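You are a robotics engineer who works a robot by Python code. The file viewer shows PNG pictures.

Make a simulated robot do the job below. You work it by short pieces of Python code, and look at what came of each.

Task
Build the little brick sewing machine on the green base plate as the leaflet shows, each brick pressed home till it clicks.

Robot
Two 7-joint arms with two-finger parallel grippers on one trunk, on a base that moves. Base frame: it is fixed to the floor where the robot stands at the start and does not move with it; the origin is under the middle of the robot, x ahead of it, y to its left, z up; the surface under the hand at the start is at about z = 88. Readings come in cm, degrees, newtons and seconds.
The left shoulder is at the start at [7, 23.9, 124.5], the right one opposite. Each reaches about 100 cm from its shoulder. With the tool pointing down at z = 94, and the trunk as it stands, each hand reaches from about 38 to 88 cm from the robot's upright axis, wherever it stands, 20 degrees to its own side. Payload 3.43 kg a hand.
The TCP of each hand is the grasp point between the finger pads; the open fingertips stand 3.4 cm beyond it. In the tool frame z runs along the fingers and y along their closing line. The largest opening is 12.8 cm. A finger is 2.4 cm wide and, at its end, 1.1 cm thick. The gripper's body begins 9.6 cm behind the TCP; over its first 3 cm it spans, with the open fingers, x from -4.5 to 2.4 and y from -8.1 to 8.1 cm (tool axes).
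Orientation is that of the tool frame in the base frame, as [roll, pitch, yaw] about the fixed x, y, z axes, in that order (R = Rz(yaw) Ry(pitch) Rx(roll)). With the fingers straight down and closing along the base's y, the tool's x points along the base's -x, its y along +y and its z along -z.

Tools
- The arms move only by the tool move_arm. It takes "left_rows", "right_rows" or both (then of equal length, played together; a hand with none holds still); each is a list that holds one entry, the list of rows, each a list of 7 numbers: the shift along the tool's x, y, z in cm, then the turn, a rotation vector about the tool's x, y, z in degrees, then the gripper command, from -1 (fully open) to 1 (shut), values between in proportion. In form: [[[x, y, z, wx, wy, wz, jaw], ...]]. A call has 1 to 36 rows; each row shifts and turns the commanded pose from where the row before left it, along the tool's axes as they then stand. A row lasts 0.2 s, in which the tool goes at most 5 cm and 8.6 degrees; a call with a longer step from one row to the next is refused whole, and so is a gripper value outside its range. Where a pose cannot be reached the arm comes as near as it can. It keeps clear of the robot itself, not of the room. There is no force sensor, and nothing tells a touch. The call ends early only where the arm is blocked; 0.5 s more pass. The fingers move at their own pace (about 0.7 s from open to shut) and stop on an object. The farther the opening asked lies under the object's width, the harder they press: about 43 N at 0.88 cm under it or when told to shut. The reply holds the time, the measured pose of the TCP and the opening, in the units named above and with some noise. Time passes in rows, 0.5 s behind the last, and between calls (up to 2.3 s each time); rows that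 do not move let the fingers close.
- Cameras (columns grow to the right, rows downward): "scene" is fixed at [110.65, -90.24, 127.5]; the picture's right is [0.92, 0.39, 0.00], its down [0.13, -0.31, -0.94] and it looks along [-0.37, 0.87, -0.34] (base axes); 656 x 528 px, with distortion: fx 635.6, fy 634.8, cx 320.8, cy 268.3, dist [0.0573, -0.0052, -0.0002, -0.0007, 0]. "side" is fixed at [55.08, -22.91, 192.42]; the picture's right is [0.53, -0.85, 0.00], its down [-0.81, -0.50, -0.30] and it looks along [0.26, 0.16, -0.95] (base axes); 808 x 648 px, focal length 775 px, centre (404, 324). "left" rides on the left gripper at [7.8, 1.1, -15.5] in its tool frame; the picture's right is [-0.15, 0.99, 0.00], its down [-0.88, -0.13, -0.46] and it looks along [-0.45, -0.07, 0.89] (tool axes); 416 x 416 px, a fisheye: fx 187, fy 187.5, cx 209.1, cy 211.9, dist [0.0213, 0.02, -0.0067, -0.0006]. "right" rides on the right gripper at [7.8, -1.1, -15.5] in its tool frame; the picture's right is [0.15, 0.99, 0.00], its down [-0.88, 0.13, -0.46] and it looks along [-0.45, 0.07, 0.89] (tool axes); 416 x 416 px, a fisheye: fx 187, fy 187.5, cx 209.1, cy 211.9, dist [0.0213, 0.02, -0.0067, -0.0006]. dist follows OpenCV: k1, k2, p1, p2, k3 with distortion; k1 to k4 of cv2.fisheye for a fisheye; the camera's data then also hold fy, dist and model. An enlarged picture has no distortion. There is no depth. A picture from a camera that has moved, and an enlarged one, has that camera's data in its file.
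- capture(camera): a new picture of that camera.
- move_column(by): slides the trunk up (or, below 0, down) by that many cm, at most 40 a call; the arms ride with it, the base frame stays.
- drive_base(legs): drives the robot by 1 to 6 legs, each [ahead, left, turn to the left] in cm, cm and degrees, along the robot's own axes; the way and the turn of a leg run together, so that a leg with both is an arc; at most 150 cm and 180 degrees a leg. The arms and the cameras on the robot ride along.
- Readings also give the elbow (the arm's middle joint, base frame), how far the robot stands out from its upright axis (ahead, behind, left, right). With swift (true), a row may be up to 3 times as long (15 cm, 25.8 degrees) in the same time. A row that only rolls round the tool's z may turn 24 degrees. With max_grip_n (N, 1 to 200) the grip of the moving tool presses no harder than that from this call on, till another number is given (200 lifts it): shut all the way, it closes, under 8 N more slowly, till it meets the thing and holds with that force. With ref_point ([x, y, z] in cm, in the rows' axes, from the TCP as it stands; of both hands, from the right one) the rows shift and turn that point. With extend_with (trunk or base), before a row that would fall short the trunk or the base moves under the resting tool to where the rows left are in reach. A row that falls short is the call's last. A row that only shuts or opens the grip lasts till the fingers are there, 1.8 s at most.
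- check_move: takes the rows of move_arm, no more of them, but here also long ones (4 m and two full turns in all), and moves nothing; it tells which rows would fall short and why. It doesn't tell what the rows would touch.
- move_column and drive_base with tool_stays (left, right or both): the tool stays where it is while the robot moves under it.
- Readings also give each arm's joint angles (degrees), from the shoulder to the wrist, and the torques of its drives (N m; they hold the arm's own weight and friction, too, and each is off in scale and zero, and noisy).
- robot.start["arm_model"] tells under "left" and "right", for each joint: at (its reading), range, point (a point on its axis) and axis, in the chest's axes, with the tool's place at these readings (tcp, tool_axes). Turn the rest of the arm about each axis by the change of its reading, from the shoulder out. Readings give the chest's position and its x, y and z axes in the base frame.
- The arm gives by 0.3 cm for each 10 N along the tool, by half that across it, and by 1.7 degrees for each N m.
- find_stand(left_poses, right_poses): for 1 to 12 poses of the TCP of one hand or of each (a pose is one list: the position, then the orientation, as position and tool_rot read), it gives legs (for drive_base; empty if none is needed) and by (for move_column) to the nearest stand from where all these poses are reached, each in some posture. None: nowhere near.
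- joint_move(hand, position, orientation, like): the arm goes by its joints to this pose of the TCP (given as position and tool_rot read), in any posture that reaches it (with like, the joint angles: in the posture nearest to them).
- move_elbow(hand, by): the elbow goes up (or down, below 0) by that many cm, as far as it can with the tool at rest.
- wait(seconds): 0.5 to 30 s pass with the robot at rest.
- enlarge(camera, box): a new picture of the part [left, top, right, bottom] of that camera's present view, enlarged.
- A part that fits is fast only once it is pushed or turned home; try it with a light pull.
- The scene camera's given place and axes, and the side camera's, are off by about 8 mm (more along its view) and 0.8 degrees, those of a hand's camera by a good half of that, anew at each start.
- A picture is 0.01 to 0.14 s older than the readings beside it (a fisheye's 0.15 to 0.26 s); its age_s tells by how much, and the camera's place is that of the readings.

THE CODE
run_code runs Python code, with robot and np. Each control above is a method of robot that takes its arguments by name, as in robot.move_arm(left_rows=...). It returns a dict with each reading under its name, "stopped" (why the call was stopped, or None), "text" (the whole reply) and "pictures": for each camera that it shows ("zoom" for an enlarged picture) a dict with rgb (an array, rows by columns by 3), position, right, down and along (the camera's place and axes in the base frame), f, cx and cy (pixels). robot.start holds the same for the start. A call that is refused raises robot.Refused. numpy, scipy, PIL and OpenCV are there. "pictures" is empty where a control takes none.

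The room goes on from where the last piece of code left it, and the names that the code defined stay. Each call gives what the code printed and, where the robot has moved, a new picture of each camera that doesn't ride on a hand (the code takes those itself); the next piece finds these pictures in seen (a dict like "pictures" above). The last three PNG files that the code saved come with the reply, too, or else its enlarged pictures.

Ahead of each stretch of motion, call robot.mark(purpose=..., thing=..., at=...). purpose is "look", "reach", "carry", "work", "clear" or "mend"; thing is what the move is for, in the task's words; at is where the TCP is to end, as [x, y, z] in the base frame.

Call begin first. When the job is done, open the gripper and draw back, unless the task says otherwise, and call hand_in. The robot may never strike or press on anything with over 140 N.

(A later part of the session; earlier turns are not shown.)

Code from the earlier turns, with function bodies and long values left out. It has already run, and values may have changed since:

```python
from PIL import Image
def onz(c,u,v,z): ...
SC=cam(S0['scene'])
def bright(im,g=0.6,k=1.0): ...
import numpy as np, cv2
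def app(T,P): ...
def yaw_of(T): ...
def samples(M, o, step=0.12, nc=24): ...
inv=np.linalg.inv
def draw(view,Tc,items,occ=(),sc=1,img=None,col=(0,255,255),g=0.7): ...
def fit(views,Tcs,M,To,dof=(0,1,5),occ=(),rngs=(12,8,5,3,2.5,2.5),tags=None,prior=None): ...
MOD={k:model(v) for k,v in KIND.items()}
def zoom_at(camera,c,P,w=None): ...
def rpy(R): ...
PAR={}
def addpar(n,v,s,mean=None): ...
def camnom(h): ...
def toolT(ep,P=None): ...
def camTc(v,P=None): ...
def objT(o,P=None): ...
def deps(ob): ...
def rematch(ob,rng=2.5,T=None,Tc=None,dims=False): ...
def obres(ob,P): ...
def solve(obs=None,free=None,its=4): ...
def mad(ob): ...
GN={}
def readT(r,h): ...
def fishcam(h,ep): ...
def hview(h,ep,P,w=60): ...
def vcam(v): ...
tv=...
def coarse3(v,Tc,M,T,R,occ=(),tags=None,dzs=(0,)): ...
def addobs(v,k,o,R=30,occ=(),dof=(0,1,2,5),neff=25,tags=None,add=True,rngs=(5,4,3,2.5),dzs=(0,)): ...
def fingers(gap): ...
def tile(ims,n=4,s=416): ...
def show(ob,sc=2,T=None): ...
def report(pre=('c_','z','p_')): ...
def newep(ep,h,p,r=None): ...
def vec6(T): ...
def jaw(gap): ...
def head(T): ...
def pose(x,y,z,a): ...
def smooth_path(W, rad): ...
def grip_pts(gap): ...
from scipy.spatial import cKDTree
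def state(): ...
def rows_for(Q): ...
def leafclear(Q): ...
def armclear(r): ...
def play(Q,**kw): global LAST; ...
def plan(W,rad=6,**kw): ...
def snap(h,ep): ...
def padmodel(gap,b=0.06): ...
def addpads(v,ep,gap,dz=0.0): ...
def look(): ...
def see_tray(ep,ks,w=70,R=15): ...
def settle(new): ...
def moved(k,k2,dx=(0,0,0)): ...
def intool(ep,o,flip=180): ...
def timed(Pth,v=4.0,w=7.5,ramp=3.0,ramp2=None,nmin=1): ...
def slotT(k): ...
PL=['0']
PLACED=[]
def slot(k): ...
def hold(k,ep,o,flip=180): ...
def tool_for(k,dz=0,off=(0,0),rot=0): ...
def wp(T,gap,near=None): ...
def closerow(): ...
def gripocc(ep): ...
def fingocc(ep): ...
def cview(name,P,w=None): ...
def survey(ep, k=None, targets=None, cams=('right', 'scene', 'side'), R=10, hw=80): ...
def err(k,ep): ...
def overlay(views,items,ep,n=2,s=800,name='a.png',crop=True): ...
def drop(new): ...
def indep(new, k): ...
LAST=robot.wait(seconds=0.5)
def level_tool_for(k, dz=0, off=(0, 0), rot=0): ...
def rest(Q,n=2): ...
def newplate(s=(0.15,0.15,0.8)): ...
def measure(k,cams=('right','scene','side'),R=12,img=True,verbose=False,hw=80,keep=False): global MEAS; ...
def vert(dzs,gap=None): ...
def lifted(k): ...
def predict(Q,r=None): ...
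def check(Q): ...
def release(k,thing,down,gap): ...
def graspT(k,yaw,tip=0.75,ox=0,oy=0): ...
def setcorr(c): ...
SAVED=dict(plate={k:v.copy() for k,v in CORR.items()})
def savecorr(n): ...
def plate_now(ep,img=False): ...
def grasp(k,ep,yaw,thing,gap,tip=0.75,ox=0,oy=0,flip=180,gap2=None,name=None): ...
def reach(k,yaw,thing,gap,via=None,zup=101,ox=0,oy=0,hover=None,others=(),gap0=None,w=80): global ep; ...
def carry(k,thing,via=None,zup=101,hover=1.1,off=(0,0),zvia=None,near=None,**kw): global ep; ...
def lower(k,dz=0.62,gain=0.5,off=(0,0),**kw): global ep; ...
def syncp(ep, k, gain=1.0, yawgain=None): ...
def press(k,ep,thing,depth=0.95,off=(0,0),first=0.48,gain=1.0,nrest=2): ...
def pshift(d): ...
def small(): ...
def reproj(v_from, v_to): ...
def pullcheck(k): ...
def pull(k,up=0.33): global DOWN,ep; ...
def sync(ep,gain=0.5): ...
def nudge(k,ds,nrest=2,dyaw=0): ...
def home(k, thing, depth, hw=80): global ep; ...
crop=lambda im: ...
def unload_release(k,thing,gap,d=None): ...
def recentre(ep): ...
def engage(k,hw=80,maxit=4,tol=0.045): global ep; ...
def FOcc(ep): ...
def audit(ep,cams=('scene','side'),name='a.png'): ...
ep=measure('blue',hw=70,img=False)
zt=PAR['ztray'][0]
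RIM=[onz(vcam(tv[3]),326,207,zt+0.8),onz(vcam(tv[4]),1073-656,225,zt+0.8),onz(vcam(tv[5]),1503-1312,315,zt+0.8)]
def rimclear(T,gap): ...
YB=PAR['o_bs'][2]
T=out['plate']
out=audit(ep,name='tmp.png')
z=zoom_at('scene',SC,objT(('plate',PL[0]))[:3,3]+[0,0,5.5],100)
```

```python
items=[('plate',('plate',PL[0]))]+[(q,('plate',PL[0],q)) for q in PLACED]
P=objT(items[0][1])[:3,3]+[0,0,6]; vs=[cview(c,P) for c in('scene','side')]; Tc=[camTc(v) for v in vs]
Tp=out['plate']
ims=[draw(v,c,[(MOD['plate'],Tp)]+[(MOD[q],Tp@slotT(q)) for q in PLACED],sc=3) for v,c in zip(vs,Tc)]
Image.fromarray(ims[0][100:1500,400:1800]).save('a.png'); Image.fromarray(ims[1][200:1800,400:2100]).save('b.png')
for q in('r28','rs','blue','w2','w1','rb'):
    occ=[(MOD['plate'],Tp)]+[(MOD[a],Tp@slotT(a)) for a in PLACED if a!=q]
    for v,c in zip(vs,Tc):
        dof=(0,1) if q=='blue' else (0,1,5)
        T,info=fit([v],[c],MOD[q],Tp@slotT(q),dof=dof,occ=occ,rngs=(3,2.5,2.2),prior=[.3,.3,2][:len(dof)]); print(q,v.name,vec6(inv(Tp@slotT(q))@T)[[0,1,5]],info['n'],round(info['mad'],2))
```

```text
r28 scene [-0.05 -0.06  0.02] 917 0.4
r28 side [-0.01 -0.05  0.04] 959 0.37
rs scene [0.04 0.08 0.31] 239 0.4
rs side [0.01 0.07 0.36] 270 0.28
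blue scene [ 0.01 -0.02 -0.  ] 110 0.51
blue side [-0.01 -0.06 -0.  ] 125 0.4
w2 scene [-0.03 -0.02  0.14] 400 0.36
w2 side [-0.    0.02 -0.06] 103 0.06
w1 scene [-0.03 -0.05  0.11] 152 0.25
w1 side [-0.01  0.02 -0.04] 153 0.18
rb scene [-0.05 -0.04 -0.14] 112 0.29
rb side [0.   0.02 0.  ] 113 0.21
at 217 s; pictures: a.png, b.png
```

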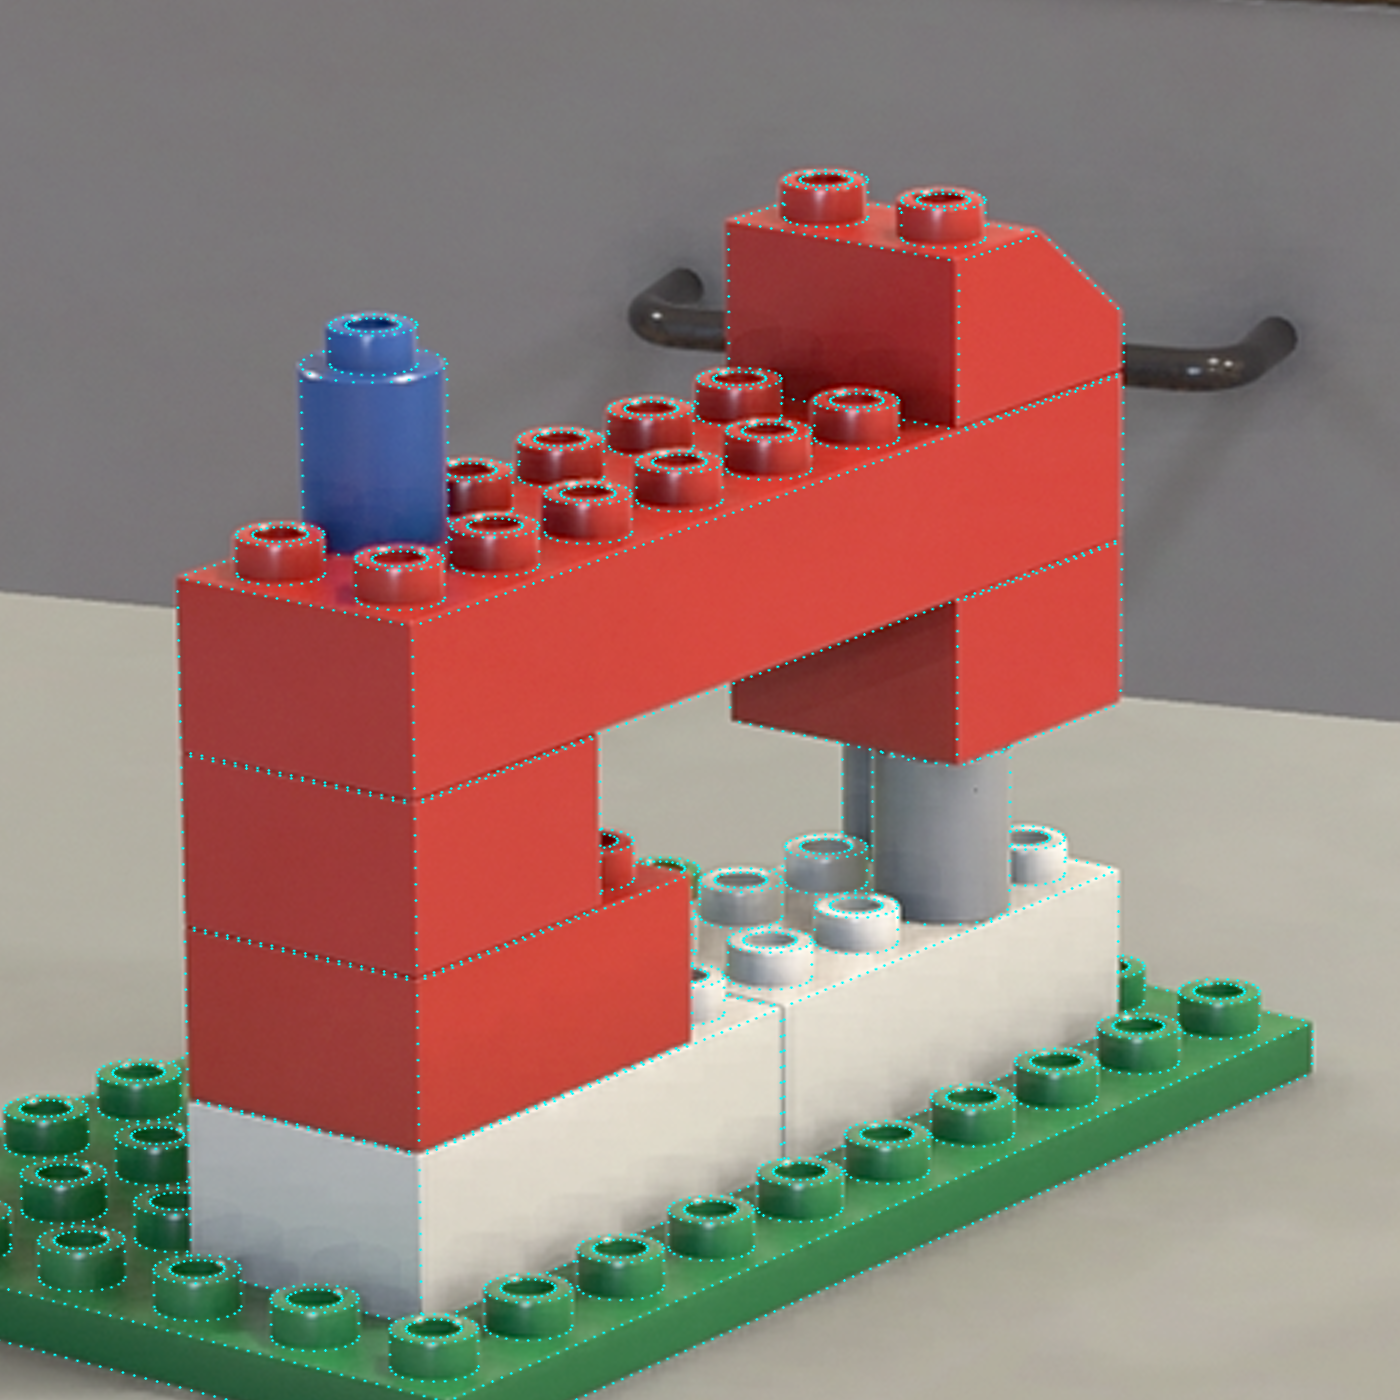

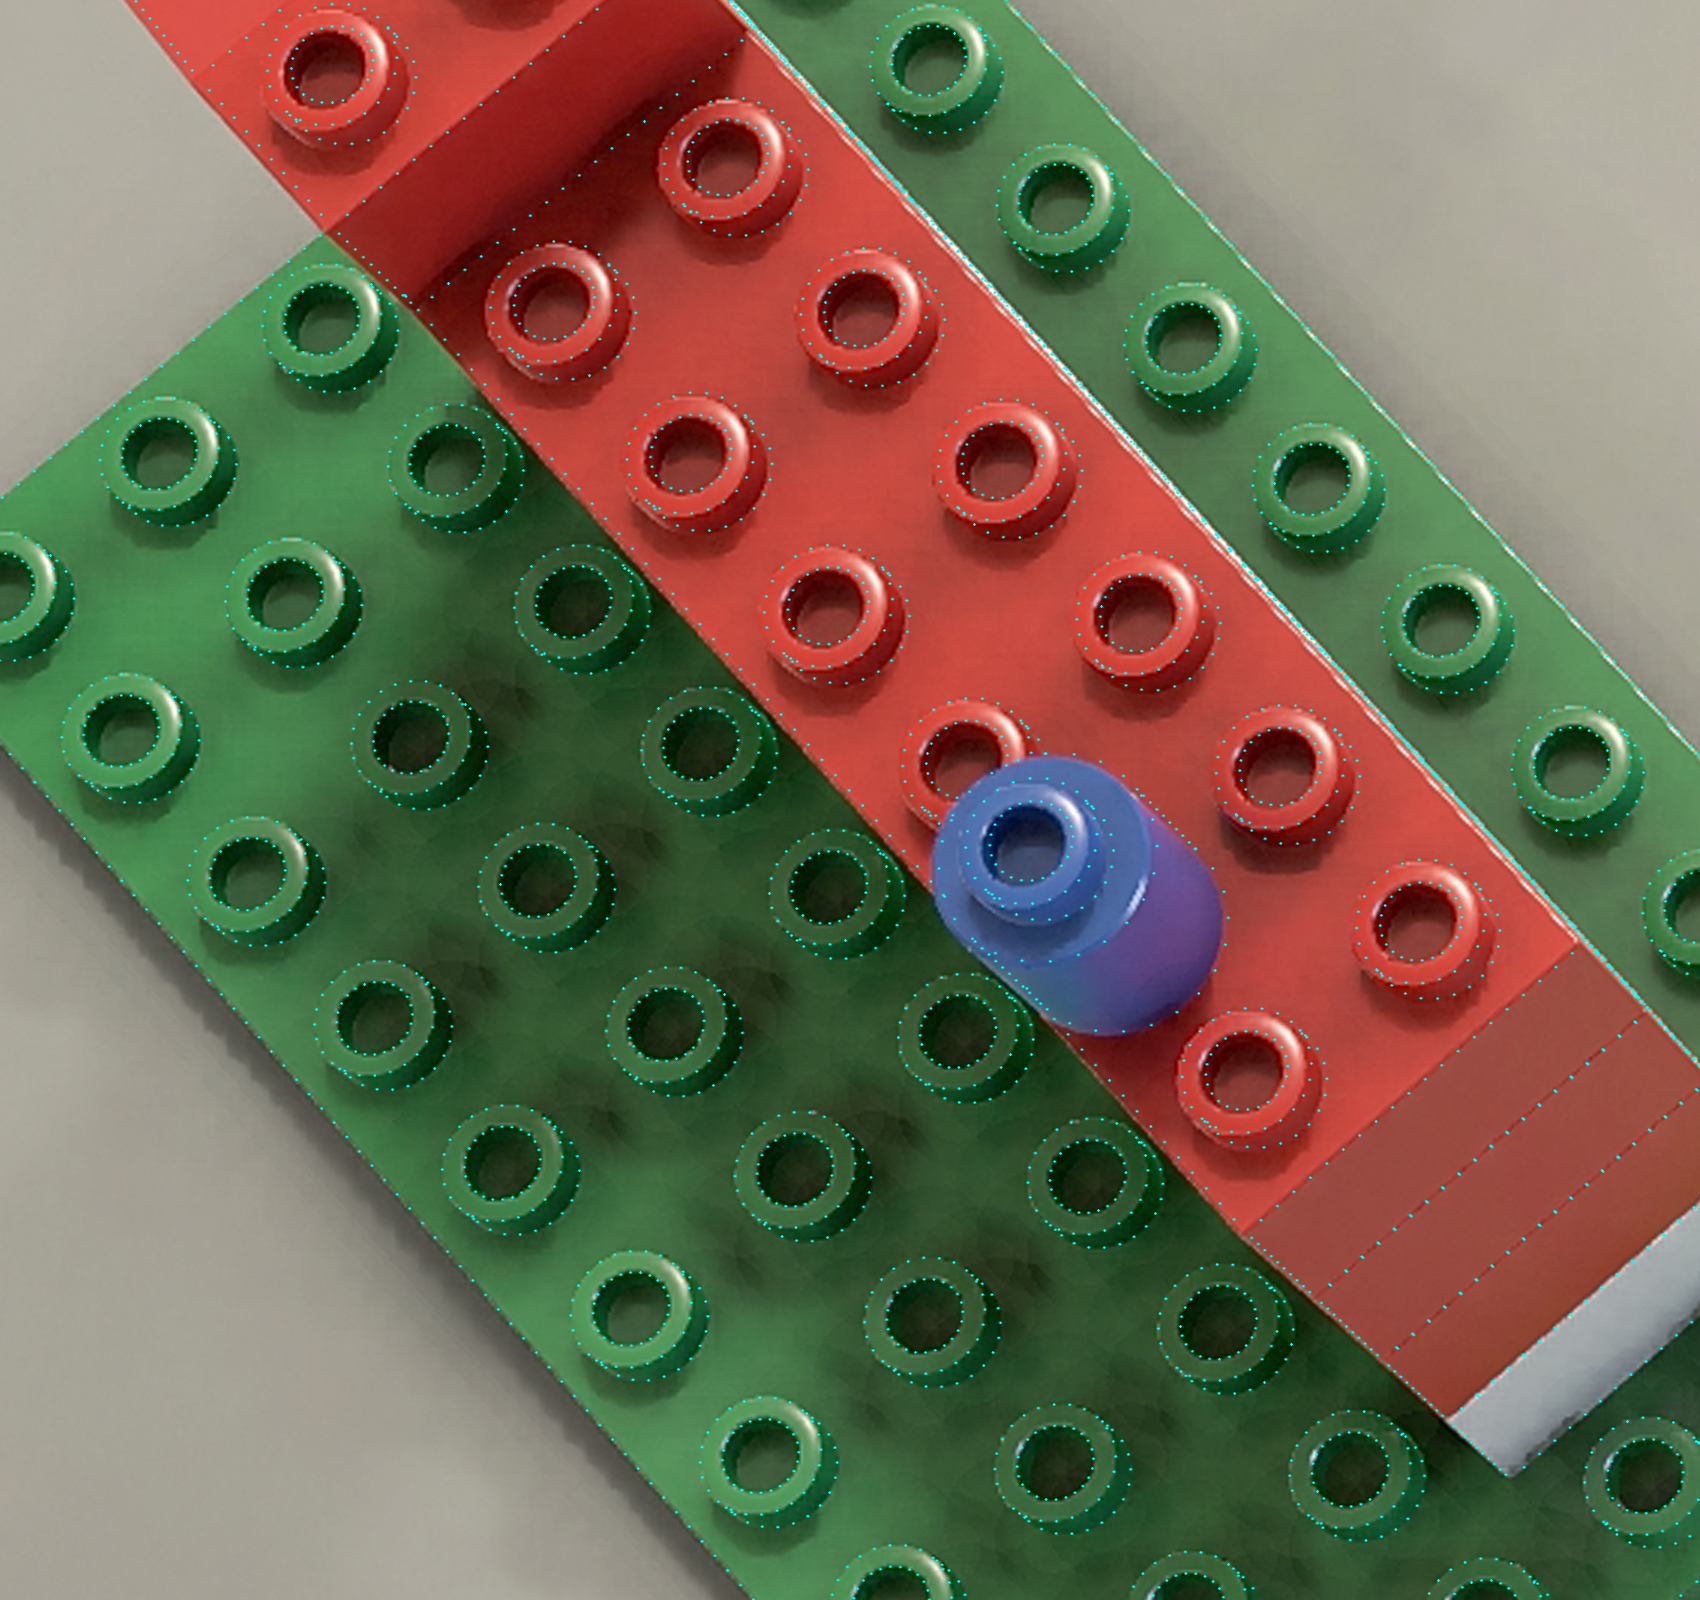

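```python
TARG=[['plate']]
_survey=survey
def survey(ep,k=None,targets=None,cams=('right','scene','side'),R=10,hw=80): return _survey(ep,k,TARG[0],cams,R,hw)
plate_now(ep)
r=grasp('bs',ep,PAR['o_bs'][2],'black slope brick',4.3,tip=0.72,flip=0)
assert 2.8<r['right_finger_gap']<3.3
setcorr(SAVED['plate']); s=state()
h=wp(level_tool_for('bs',1.0,(0.25,0)),0,near=165); h1=wp(level_tool_for('bs',4.0,(1.2,0)),0,near=165); h2=wp(level_tool_for('bs',7.5,(1.8,0)),0,near=165); print(h,h1,h2)
Qb=rest(plan([[s[0],s[1],100,s[3],0],[76,4,101.5,75,0],[62,5.5,101.5,135,0],[56.8,10.5,101,h[3],0],h2,h1,h],rad=[4,8,5,4,3,2],ramp=4,ramp2=8),3)
def modelclear(Q,held=None):
    pts=[]
    for q in PLACED:
        M=MOD[q]; pts.append(app(slot(q),samples(M,np.array([0,0,100.]))[0]))
    tr=cKDTree(np.vstack(pts)); out=[]
    for q in Q:
        T=pose(*q[:4]); g=LAST['right_finger_gap'] if q[4]==0 else q[4]
        F=np.array([[x,sg*(g/2+y),z] for x in(-1.25,0,1.25) for sg in(-1,1) for y in(0,1.2) for z in np.arange(-9.6,3.5,1.0)]); P=np.vstack([F,grip_pts(g)[16:]])
        if held: P=np.vstack([P,app(GN[held],samples(MOD[held],np.array([0,0,100.]))[0][::3])])
        out.append(tr.query(app(T,P))[0].min())
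    return np.round(out,1)
okb=check(Qb); print(modelclear(Qb,'bs')); print(np.round(Qb[:,:4],1))
```

```text
plate [  62.92   19.46 -104.22] [('sc', 'plate', 0.45), ('si', 'plate', 0.29)]
corr bs [-0.05  0.06  0.07] [ 0.27 -0.14  0.28]
rows 8 t 219.5 stopped None | pos [86.95, -4.02, 92.91] rot [179.9, 0.2, 19.4] off [ 0.03 -0.04  0.07] gap 3.01 
   q [68.0, 41.3, -89.0, 68.6, -100.8, 71.4, 45.3] elbow [70.14, -31.61, 128.06] armclear 14.7 chest z 140.78 tau [25.18, 3.74, 8.61, 0.46, 0.01, 0.09, 0.07]
[np.float64(58.78825224635911), np.float64(17.210074635388), np.float64(93.67773465547565), np.float64(165.78280979643313), 0] [np.float64(57.86734912399137), np.float64(17.443392957028937), np.float64(96.67773465547565), np.float64(165.78280979643313), 0] [np.float64(57.285726099338056), np.float64(17.590751897012687), np.float64(100.17773465547565), np.float64(165.78280979643313), 0]
rows 33 hand-leaflet 5.9 arm axis-leaflet 10.9 pred q [  73.   17. -102.   88. -107.   73.  -55.] elbow [ 67. -14. 128.] | every row is in reach
[21.6 22.  23.  22.9 21.6 19.9 18.3 16.6 14.8 13.1 11.5 10.   8.9  8.
  7.2  6.5  5.6  4.8  4.2  3.8  3.4  2.7  2.5  3.1  3.2  2.7  2.3  2.
  1.9  1.9  1.9  1.9  1.9]
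[[ 86.9  -4.   93.1  19.7]
 [ 86.9  -4.   94.3  19.7]
 [ 86.9  -3.9  96.9  20. ]
 [ 85.7  -3.1  99.6  25.8]
 [ 84.3  -2.  100.3  33.1]
 [ 82.8  -1.  100.6  40.4]
 [ 81.4   0.1 100.8  47.7]
 [ 79.9   1.1 100.9  55. ]
 [ 78.4   1.9 101.1  62.3]
 [ 76.9   2.7 101.2  69.6]
 [ 75.3   3.3 101.3  76.9]
 [ 73.7   3.8 101.4  84.2]
 [ 72.1   4.2 101.5  91.4]
 [ 70.5   4.6 101.5  98.7]
 [ 68.8   4.8 101.5 106. ]
 [ 67.1   5.  101.5 113.3]
 [ 65.4   5.2 101.5 120.6]
 [ 63.8   5.6 101.5 127.9]
 [ 62.3   6.1 101.4 135.2]
 [ 60.8   6.9 101.4 142.5]
 [ 59.5   7.9 101.3 149.8]
 [ 58.3   9.3 101.1 157.1]
 [ 57.2  11.9 100.8 164.2]
 [ 57.1  15.4 100.4 165.8]
 [ 57.5  17.5  98.7 165.8]
 [ 58.   17.4  96.4 165.8]
 [ 58.4  17.3  94.9 165.8]
 [ 58.7  17.2  94.  165.8]
 [ 58.8  17.2  93.7 165.8]
 [ 58.8  17.2  93.7 165.8]
 [ 58.8  17.2  93.7 165.8]
 [ 58.8  17.2  93.7 165.8]
 [ 58.8  17.2  93.7 165.8]]
at 219 s; pictures: scene, side, 638_zoom.png, 639_zoom.png
```

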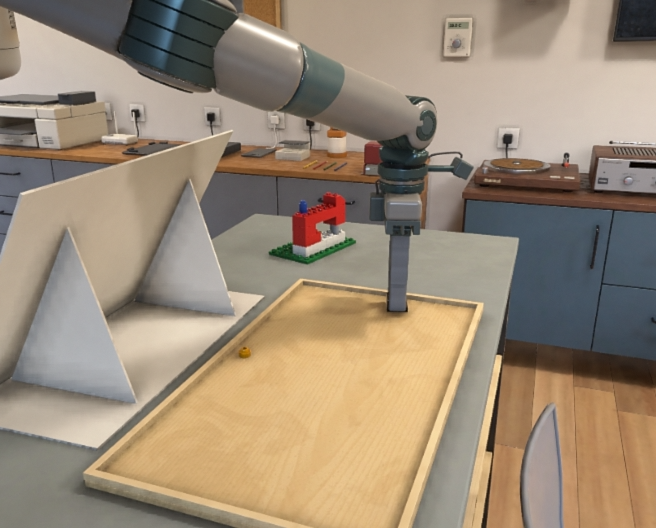

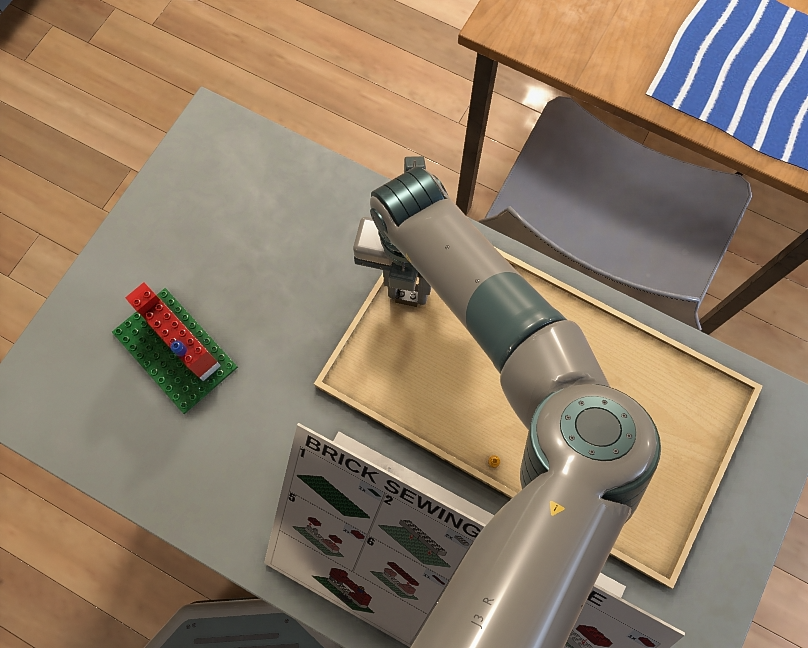

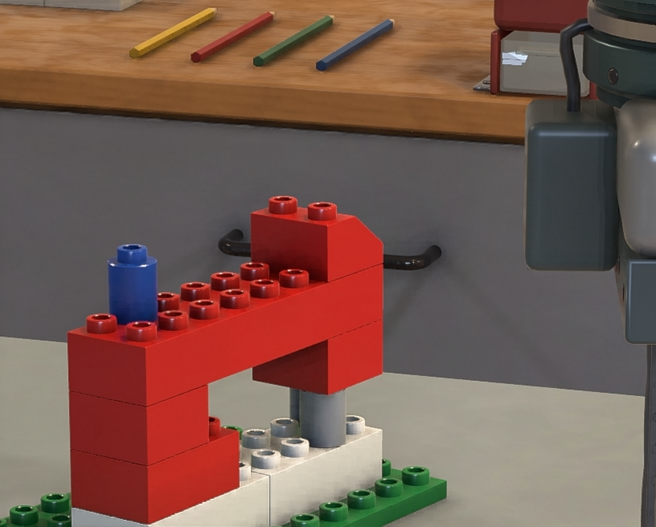

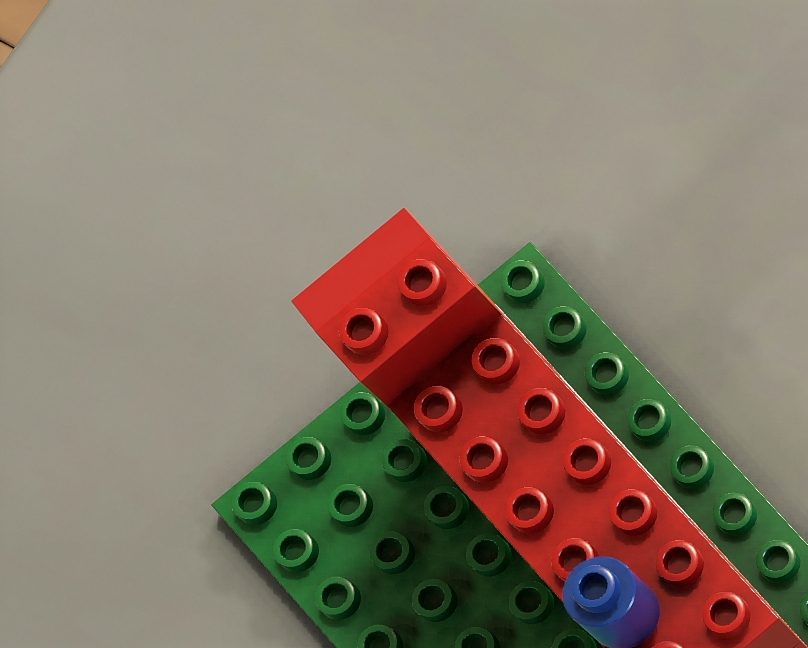

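```python
def timed(Pth,v=4.0,w=7.5,ramp=3.0,ramp2=None,nmin=1,slow_end=None,slow_start=None):
    ramp2=ramp if ramp2 is None else ramp2
    # densify
    P2=[Pth[0]]
    for a,b in zip(Pth[:-1],Pth[1:]):
        n=max(1,int(np.linalg.norm((b-a)[:3])/0.3)); P2+=[a+(b-a)*(i+1)/n for i in range(n)]
    Pth=np.array(P2); d=np.diff(Pth,axis=0); dl=np.linalg.norm(d[:,:3],axis=1); sl=np.cumsum(dl)-dl/2; vv=np.full(len(dl),float(v))
    for spec,dist in((slow_end,dl.sum()-sl),(slow_start,sl)):
        if spec: vv=np.minimum(vv,np.interp(dist,[spec[0],spec[0]+6],[spec[1],v]))
    c=np.maximum(dl/vv,abs(d[:,3])/w)+1e-9; S=np.r_[0,np.cumsum(c)]; L=S[-1]; rm=(ramp+ramp2)/2
    N=max(nmin,int(np.ceil(L+rm)) if L>rm else int(np.ceil(2*np.sqrt(L*rm))))
    t=(np.arange(N*20)+.5)/20; f=min(1,N/(2*rm)); vel=np.sin(np.pi/2*np.clip(np.minimum(t/(ramp*f),(N-t)/(ramp2*f)),0,1))**2; s=np.cumsum(vel)[19::20]; s*=L/s[-1]
    return np.c_[[np.interp(s,S,Pth[:,k]) for k in range(Pth.shape[1])]].T
s=state(); h2=wp(level_tool_for('bs',7.8,(2.2,0)),0,near=165)
Qb=rest(plan([[s[0],s[1],100,s[3],0],[76,3.5,102,78,0],[62,5.0,102.5,140,0],[55.8,10,102,h[3],0],h2,h1,h],rad=[4,8,5,4,3,2],w=8.4,ramp=3,ramp2=4,slow_end=(13,1.9)),2)
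okb=check(Qb); print(modelclear(Qb,'bs'))
if okb:
    robot.mark(purpose='carry',thing='black slope brick',at=[float(t) for t in level_tool_for('bs',0)[:3,3]]); r=play(Qb)
    ep=measure('bs',R=18)
```

```text
rows 32 hand-leaflet 5.1 arm axis-leaflet 10.8 pred q [  73.   17. -101.   88. -107.   74.  -55.] elbow [ 67. -14. 128.] | every row is in reach
[21.7 22.3 23.3 22.5 20.7 19.  17.3 15.4 13.6 12.  10.6  9.5  8.5  7.8
  6.8  5.9  5.2  4.9  4.5  3.7  3.6  3.5  3.6  3.7  3.5  3.   2.5  2.1
  1.9  1.9  1.9  1.9]
rows 32 t 226.4 stopped None | pos [58.8, 17.37, 93.57] rot [-180.0, -0.1, 165.5] off [ 0.01  0.16 -0.11] gap 3.01 
   q [72.8, 17.5, -101.6, 88.7, -106.8, 73.3, -54.2] elbow [67.1, -13.82, 127.89] armclear 10.9 chest z 140.87 tau [25.63, -1.43, 8.17, 1.49, -0.13, 0.12, 0.21]
fits 6 median mad 0.33999999999999997 poor []
   ('right',) [ 0.35 -0.13  0.85  0.13 -0.08  0.01]
   ('scene', 'side') [ 0.8  -0.62  0.7   0.13 -0.08 -0.27]
err [ 0.37 -0.13  0.91  0.13 -0.08 -0.21] grip [0.05 0.01 0.06 0.09 0.08 0.01]
plate [  62.93   19.46 -104.25] n [ 0.03  0.02  0.02  0.   -0.   -0.02] actual-cmd [0.05 0.14 0.15 0.05 0.16 0.25]
at 226 s; pictures: scene, side, a.png
```

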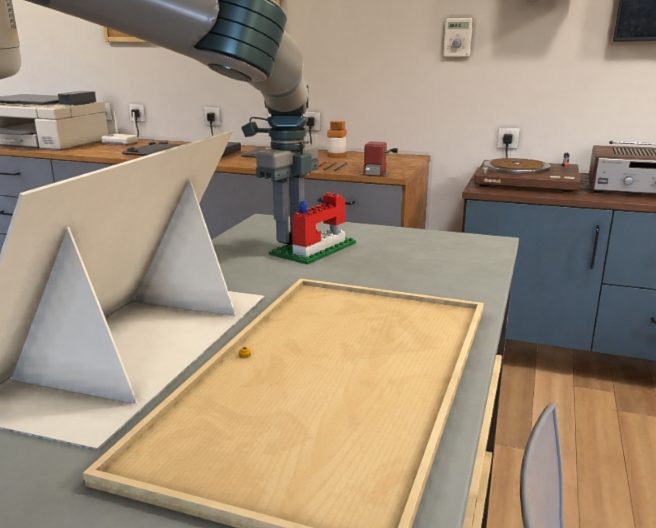

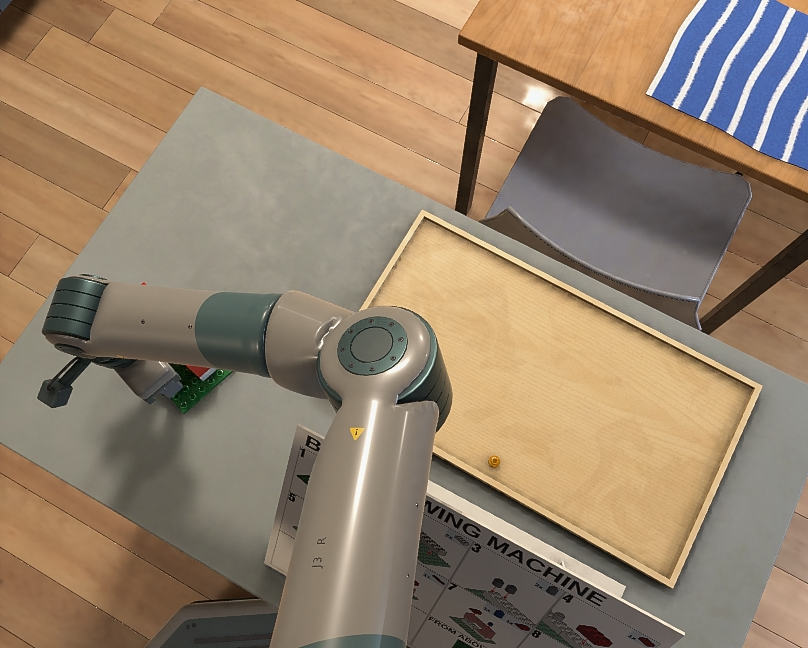

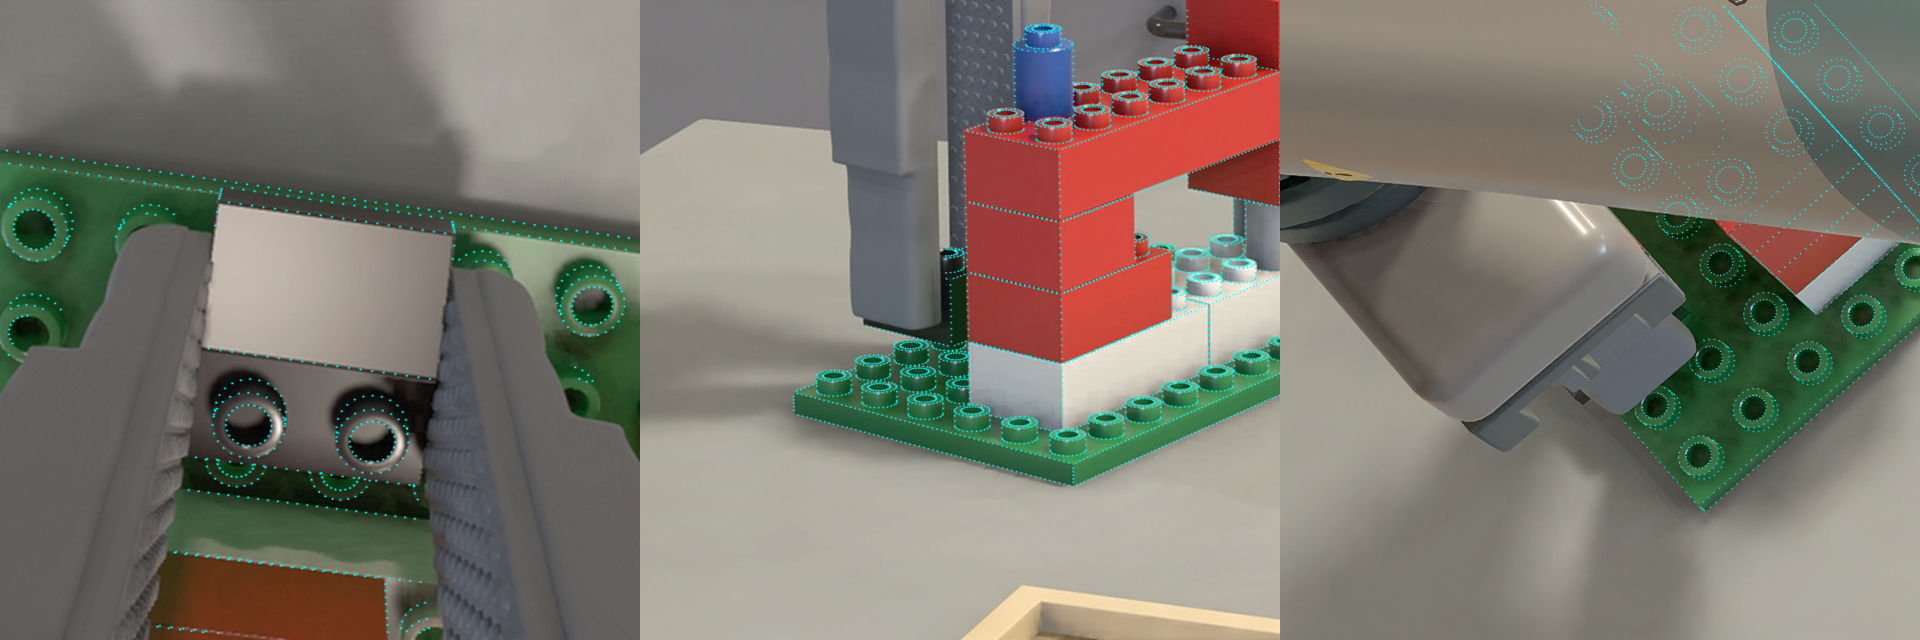

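```python
print(state())
```

```text
[np.float64(58.78825224635911), np.float64(17.210074635388), np.float64(93.67773465547565), np.float64(165.78280979643313), np.float64(0.0)]
at 226 s; pictures: none, as the robot has not moved
```

```python
print(err('bs',ep), TARG)
robot.mark(purpose='carry',thing='black slope brick',at=[float(t) for t in level_tool_for('bs',0)[:3,3]])
ok=engage('bs',maxit=1)
views=MEAS[2]; overlay([v for i,v in enumerate(views)],MEAS[3],ep,n=2,s=700,name='b.png')
```

```text
[ 0.37 -0.13  0.91  0.13 -0.08 -0.21] [['plate']]
rows 6 t 227.7 stopped None | pos [59.13, 17.28, 93.05] rot [-180.0, 0.0, 165.5] off [ 0.02  0.19 -0.03] gap 3.01 
   q [72.4, 17.6, -101.8, 88.1, -107.0, 72.9, -54.8] elbow [67.23, -14.16, 127.48] armclear 10.5 chest z 140.87 tau [25.95, -2.97, 7.76, 0.74, -0.12, 0.02, 0.13]
fits 6 median mad 0.31 poor []
   ('right',) [-0.03  0.    0.31  0.18  0.12 -0.03]
   ('scene', 'side') [ 0.15 -0.2   0.27  0.18  0.12 -0.19]
err [-0.01  0.    0.35  0.18  0.12 -0.05] grip [0.05 0.02 0.06 0.09 0.18 0.11]
plate [  62.92   19.49 -104.3 ] n [ 0.01 -0.04  0.08  0.02  0.   -0.01] actual-cmd [0.03 0.08 0.11 0.08 0.05 0.41]
engaged
at 228 s; pictures: scene, side, a.png, b.png
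```

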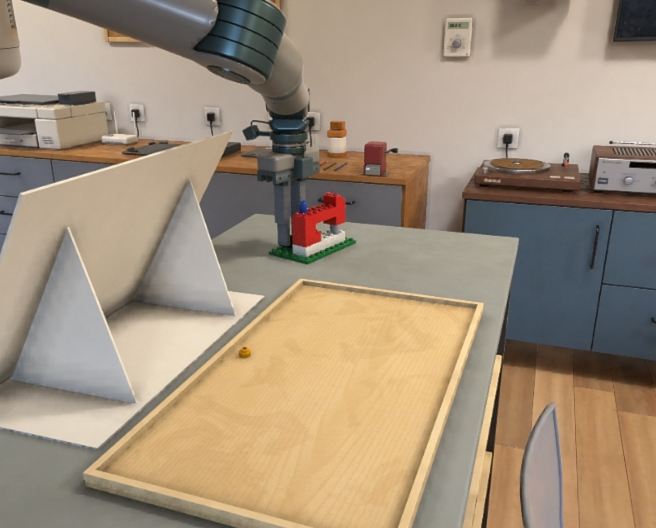

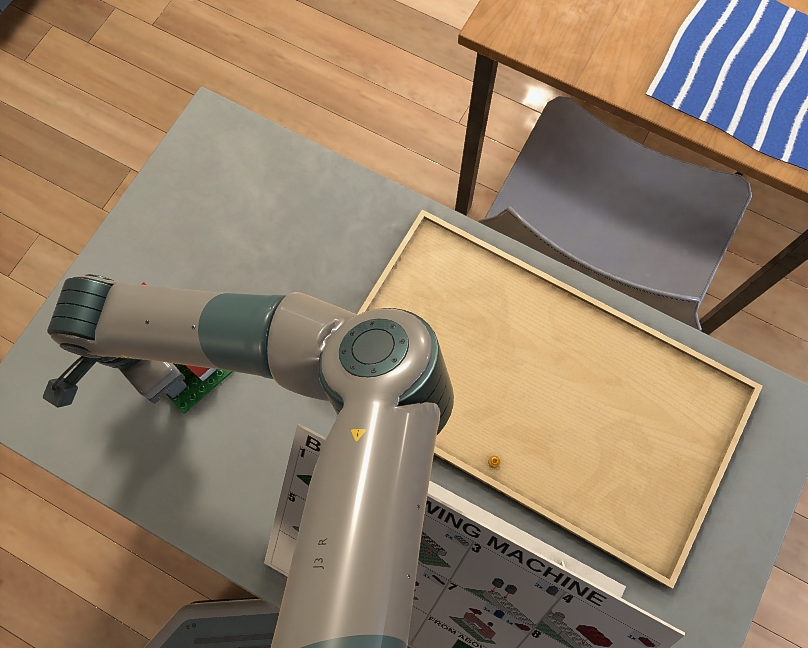

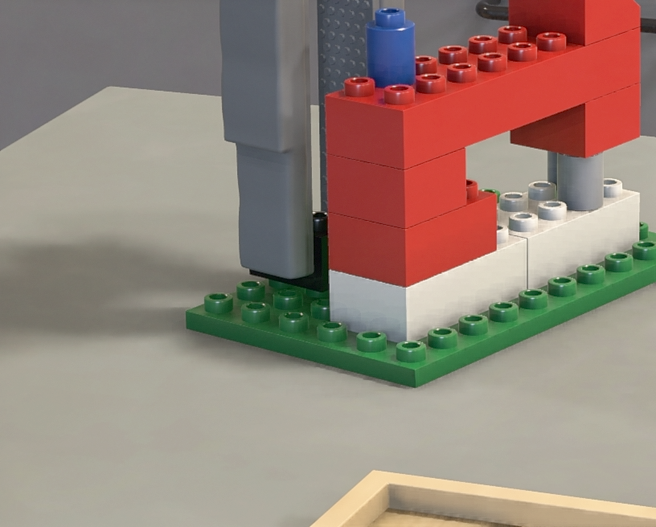

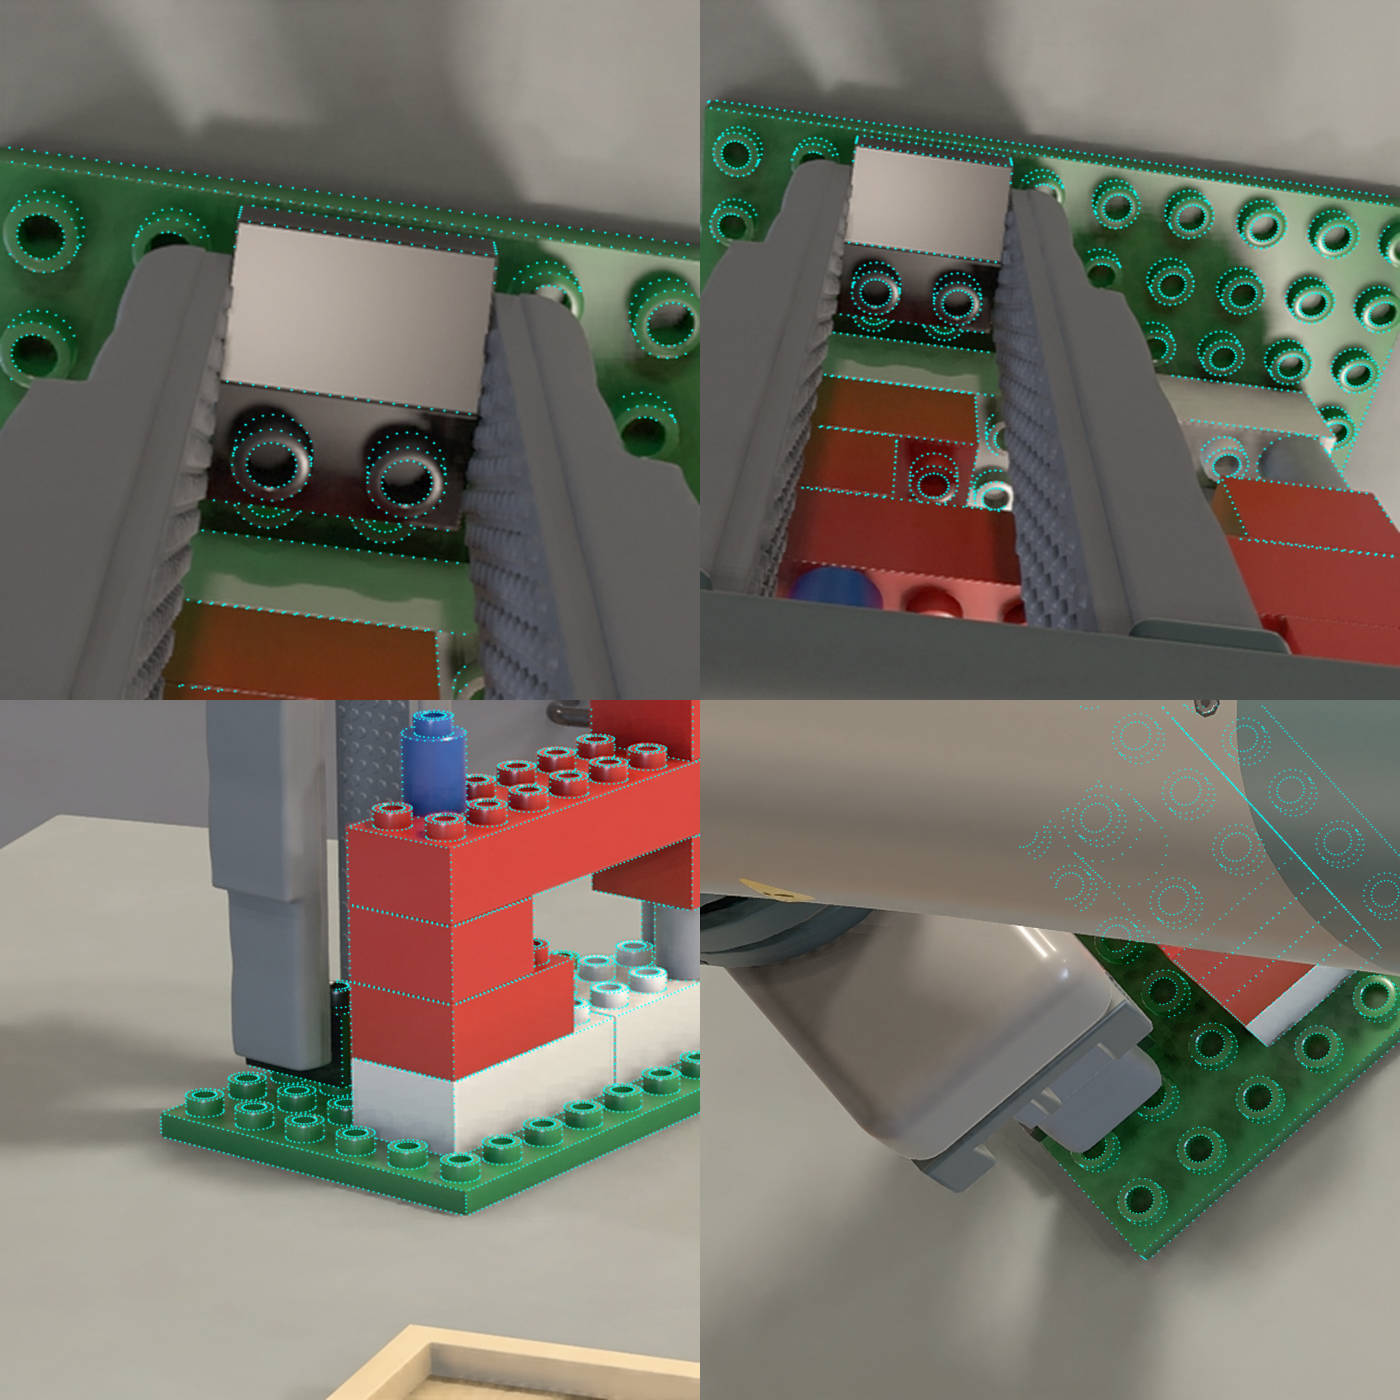

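```python
ok=home('bs','black slope brick',0.8)
views=MEAS[2]; overlay([v for i,v in enumerate(views)][:3],MEAS[3],ep,n=3,s=640,name='b.png')
```

```text
rows 9 t 229.6 stopped None | pos [59.0, 17.22, 92.65] rot [-179.9, 0.0, 165.5] off [-0.11  0.13  0.84] gap 3.01 
   q [72.0, 17.2, -101.9, 87.0, -107.1, 72.6, -55.4] elbow [67.01, -13.95, 127.31] armclear 10.2 chest z 140.9 tau [18.06, -2.1, 3.99, -1.32, -0.98, -1.26, 0.22]
fits 6 median mad 0.355 poor []
   ('right',) [-0.02  0.   -0.03  0.21  0.38  0.01]
   ('scene', 'side') [ 0.14 -0.17 -0.09  0.21  0.38 -0.06]
err [-0.02  0.   -0.02  0.21  0.38 -0.11] grip [0.04 0.02 0.05 0.11 0.33 0.08]
plate [  62.92   19.51 -104.29] n [-0.02  0.05  0.03 -0.01 -0.01  0.01] actual-cmd [ 0.05  0.12 -0.8   0.1  -0.05  0.42]
home True
at 230 s; pictures: scene, side, a.png, b.png
```

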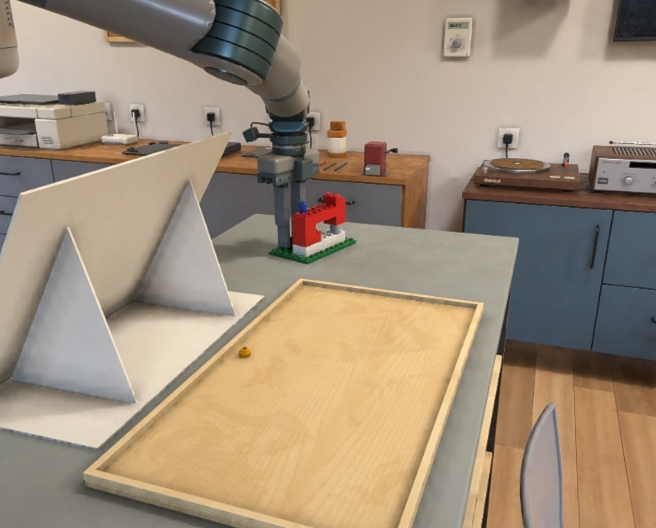

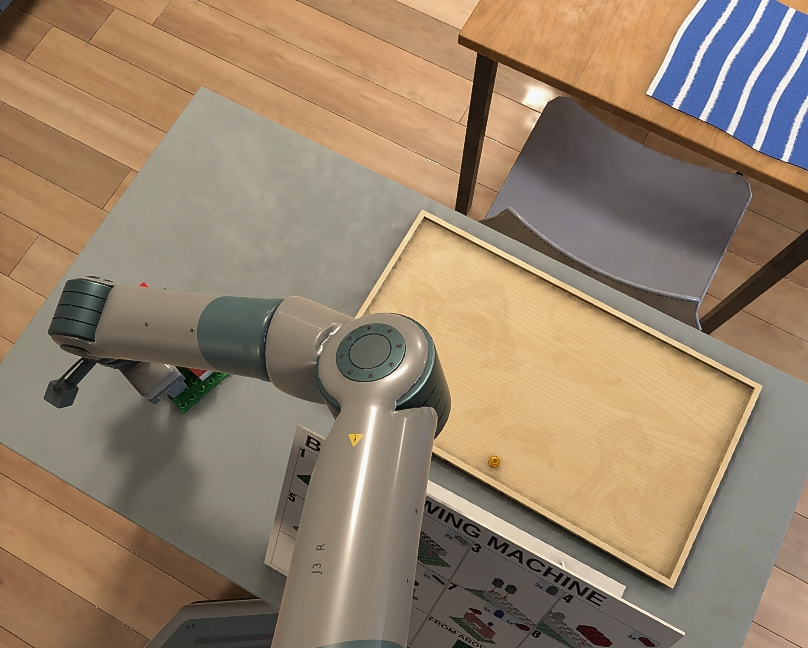

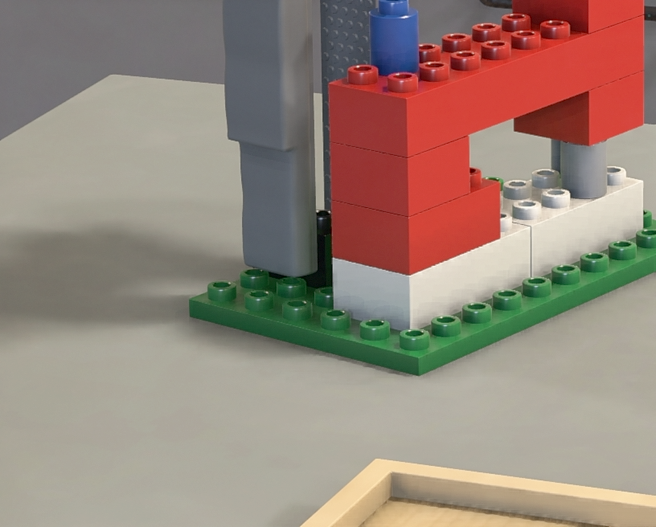

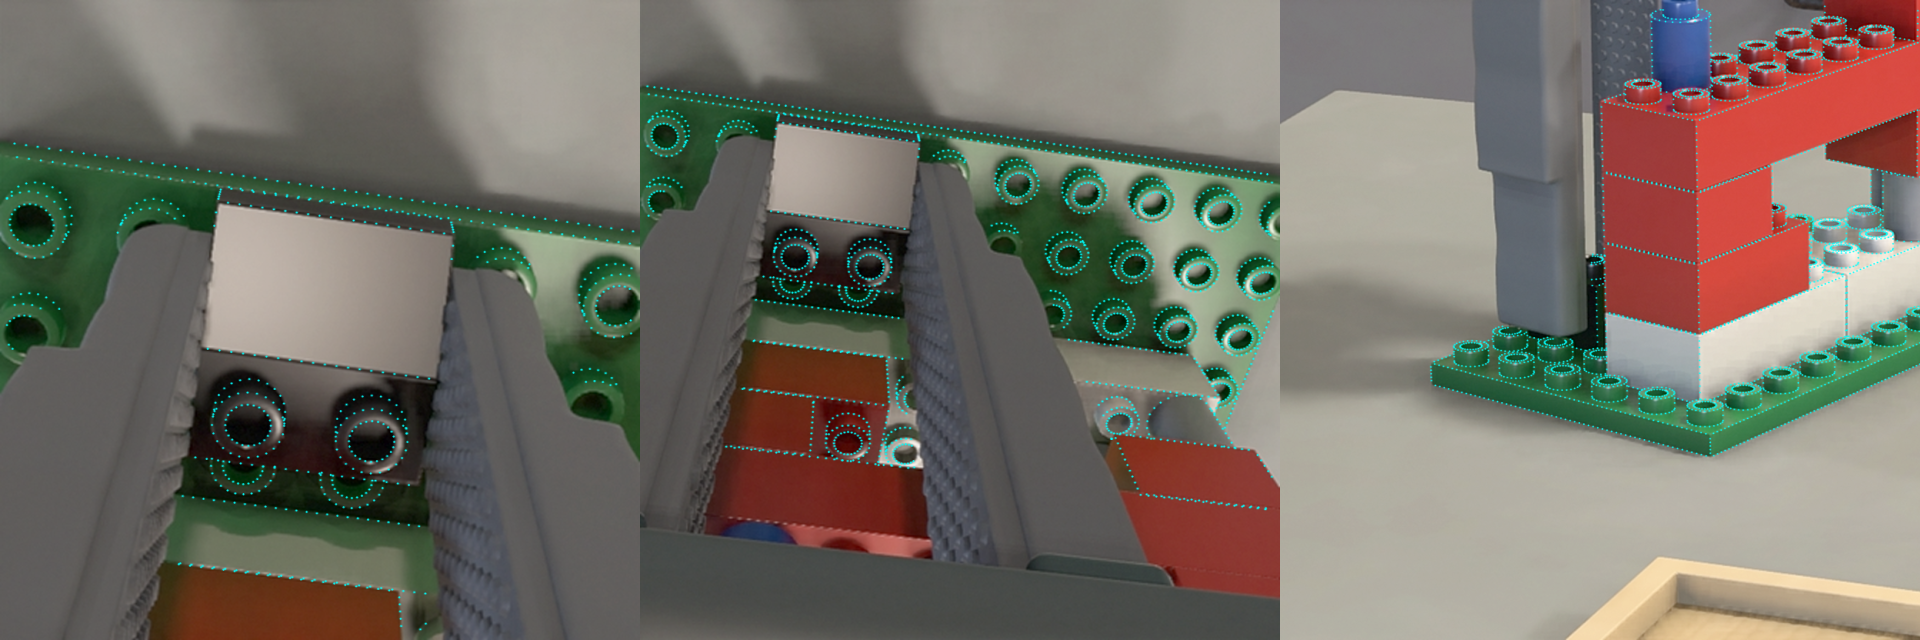

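```python
res=pull('bs',0.3)
```

```text
rows 6 t 230.9 stopped None | pos [59.24, 17.17, 92.66] rot [-179.8, -0.2, 165.5] off [ 0.13  0.08 -0.25] gap 3.01 
   q [72.2, 17.6, -101.7, 87.8, -106.9, 72.7, -55.2] elbow [67.24, -14.2, 127.62] armclear 10.3 chest z 140.73 tau [26.26, -3.23, 9.23, 1.02, -0.22, 0.15, 0.07]
scene plate moved in picture by (3, -3) px = up 0.10 cm corr 0.966
right plate moved in picture by (0, 0) px  corr 0.992
at 231 s; pictures: scene, side, a.png
```

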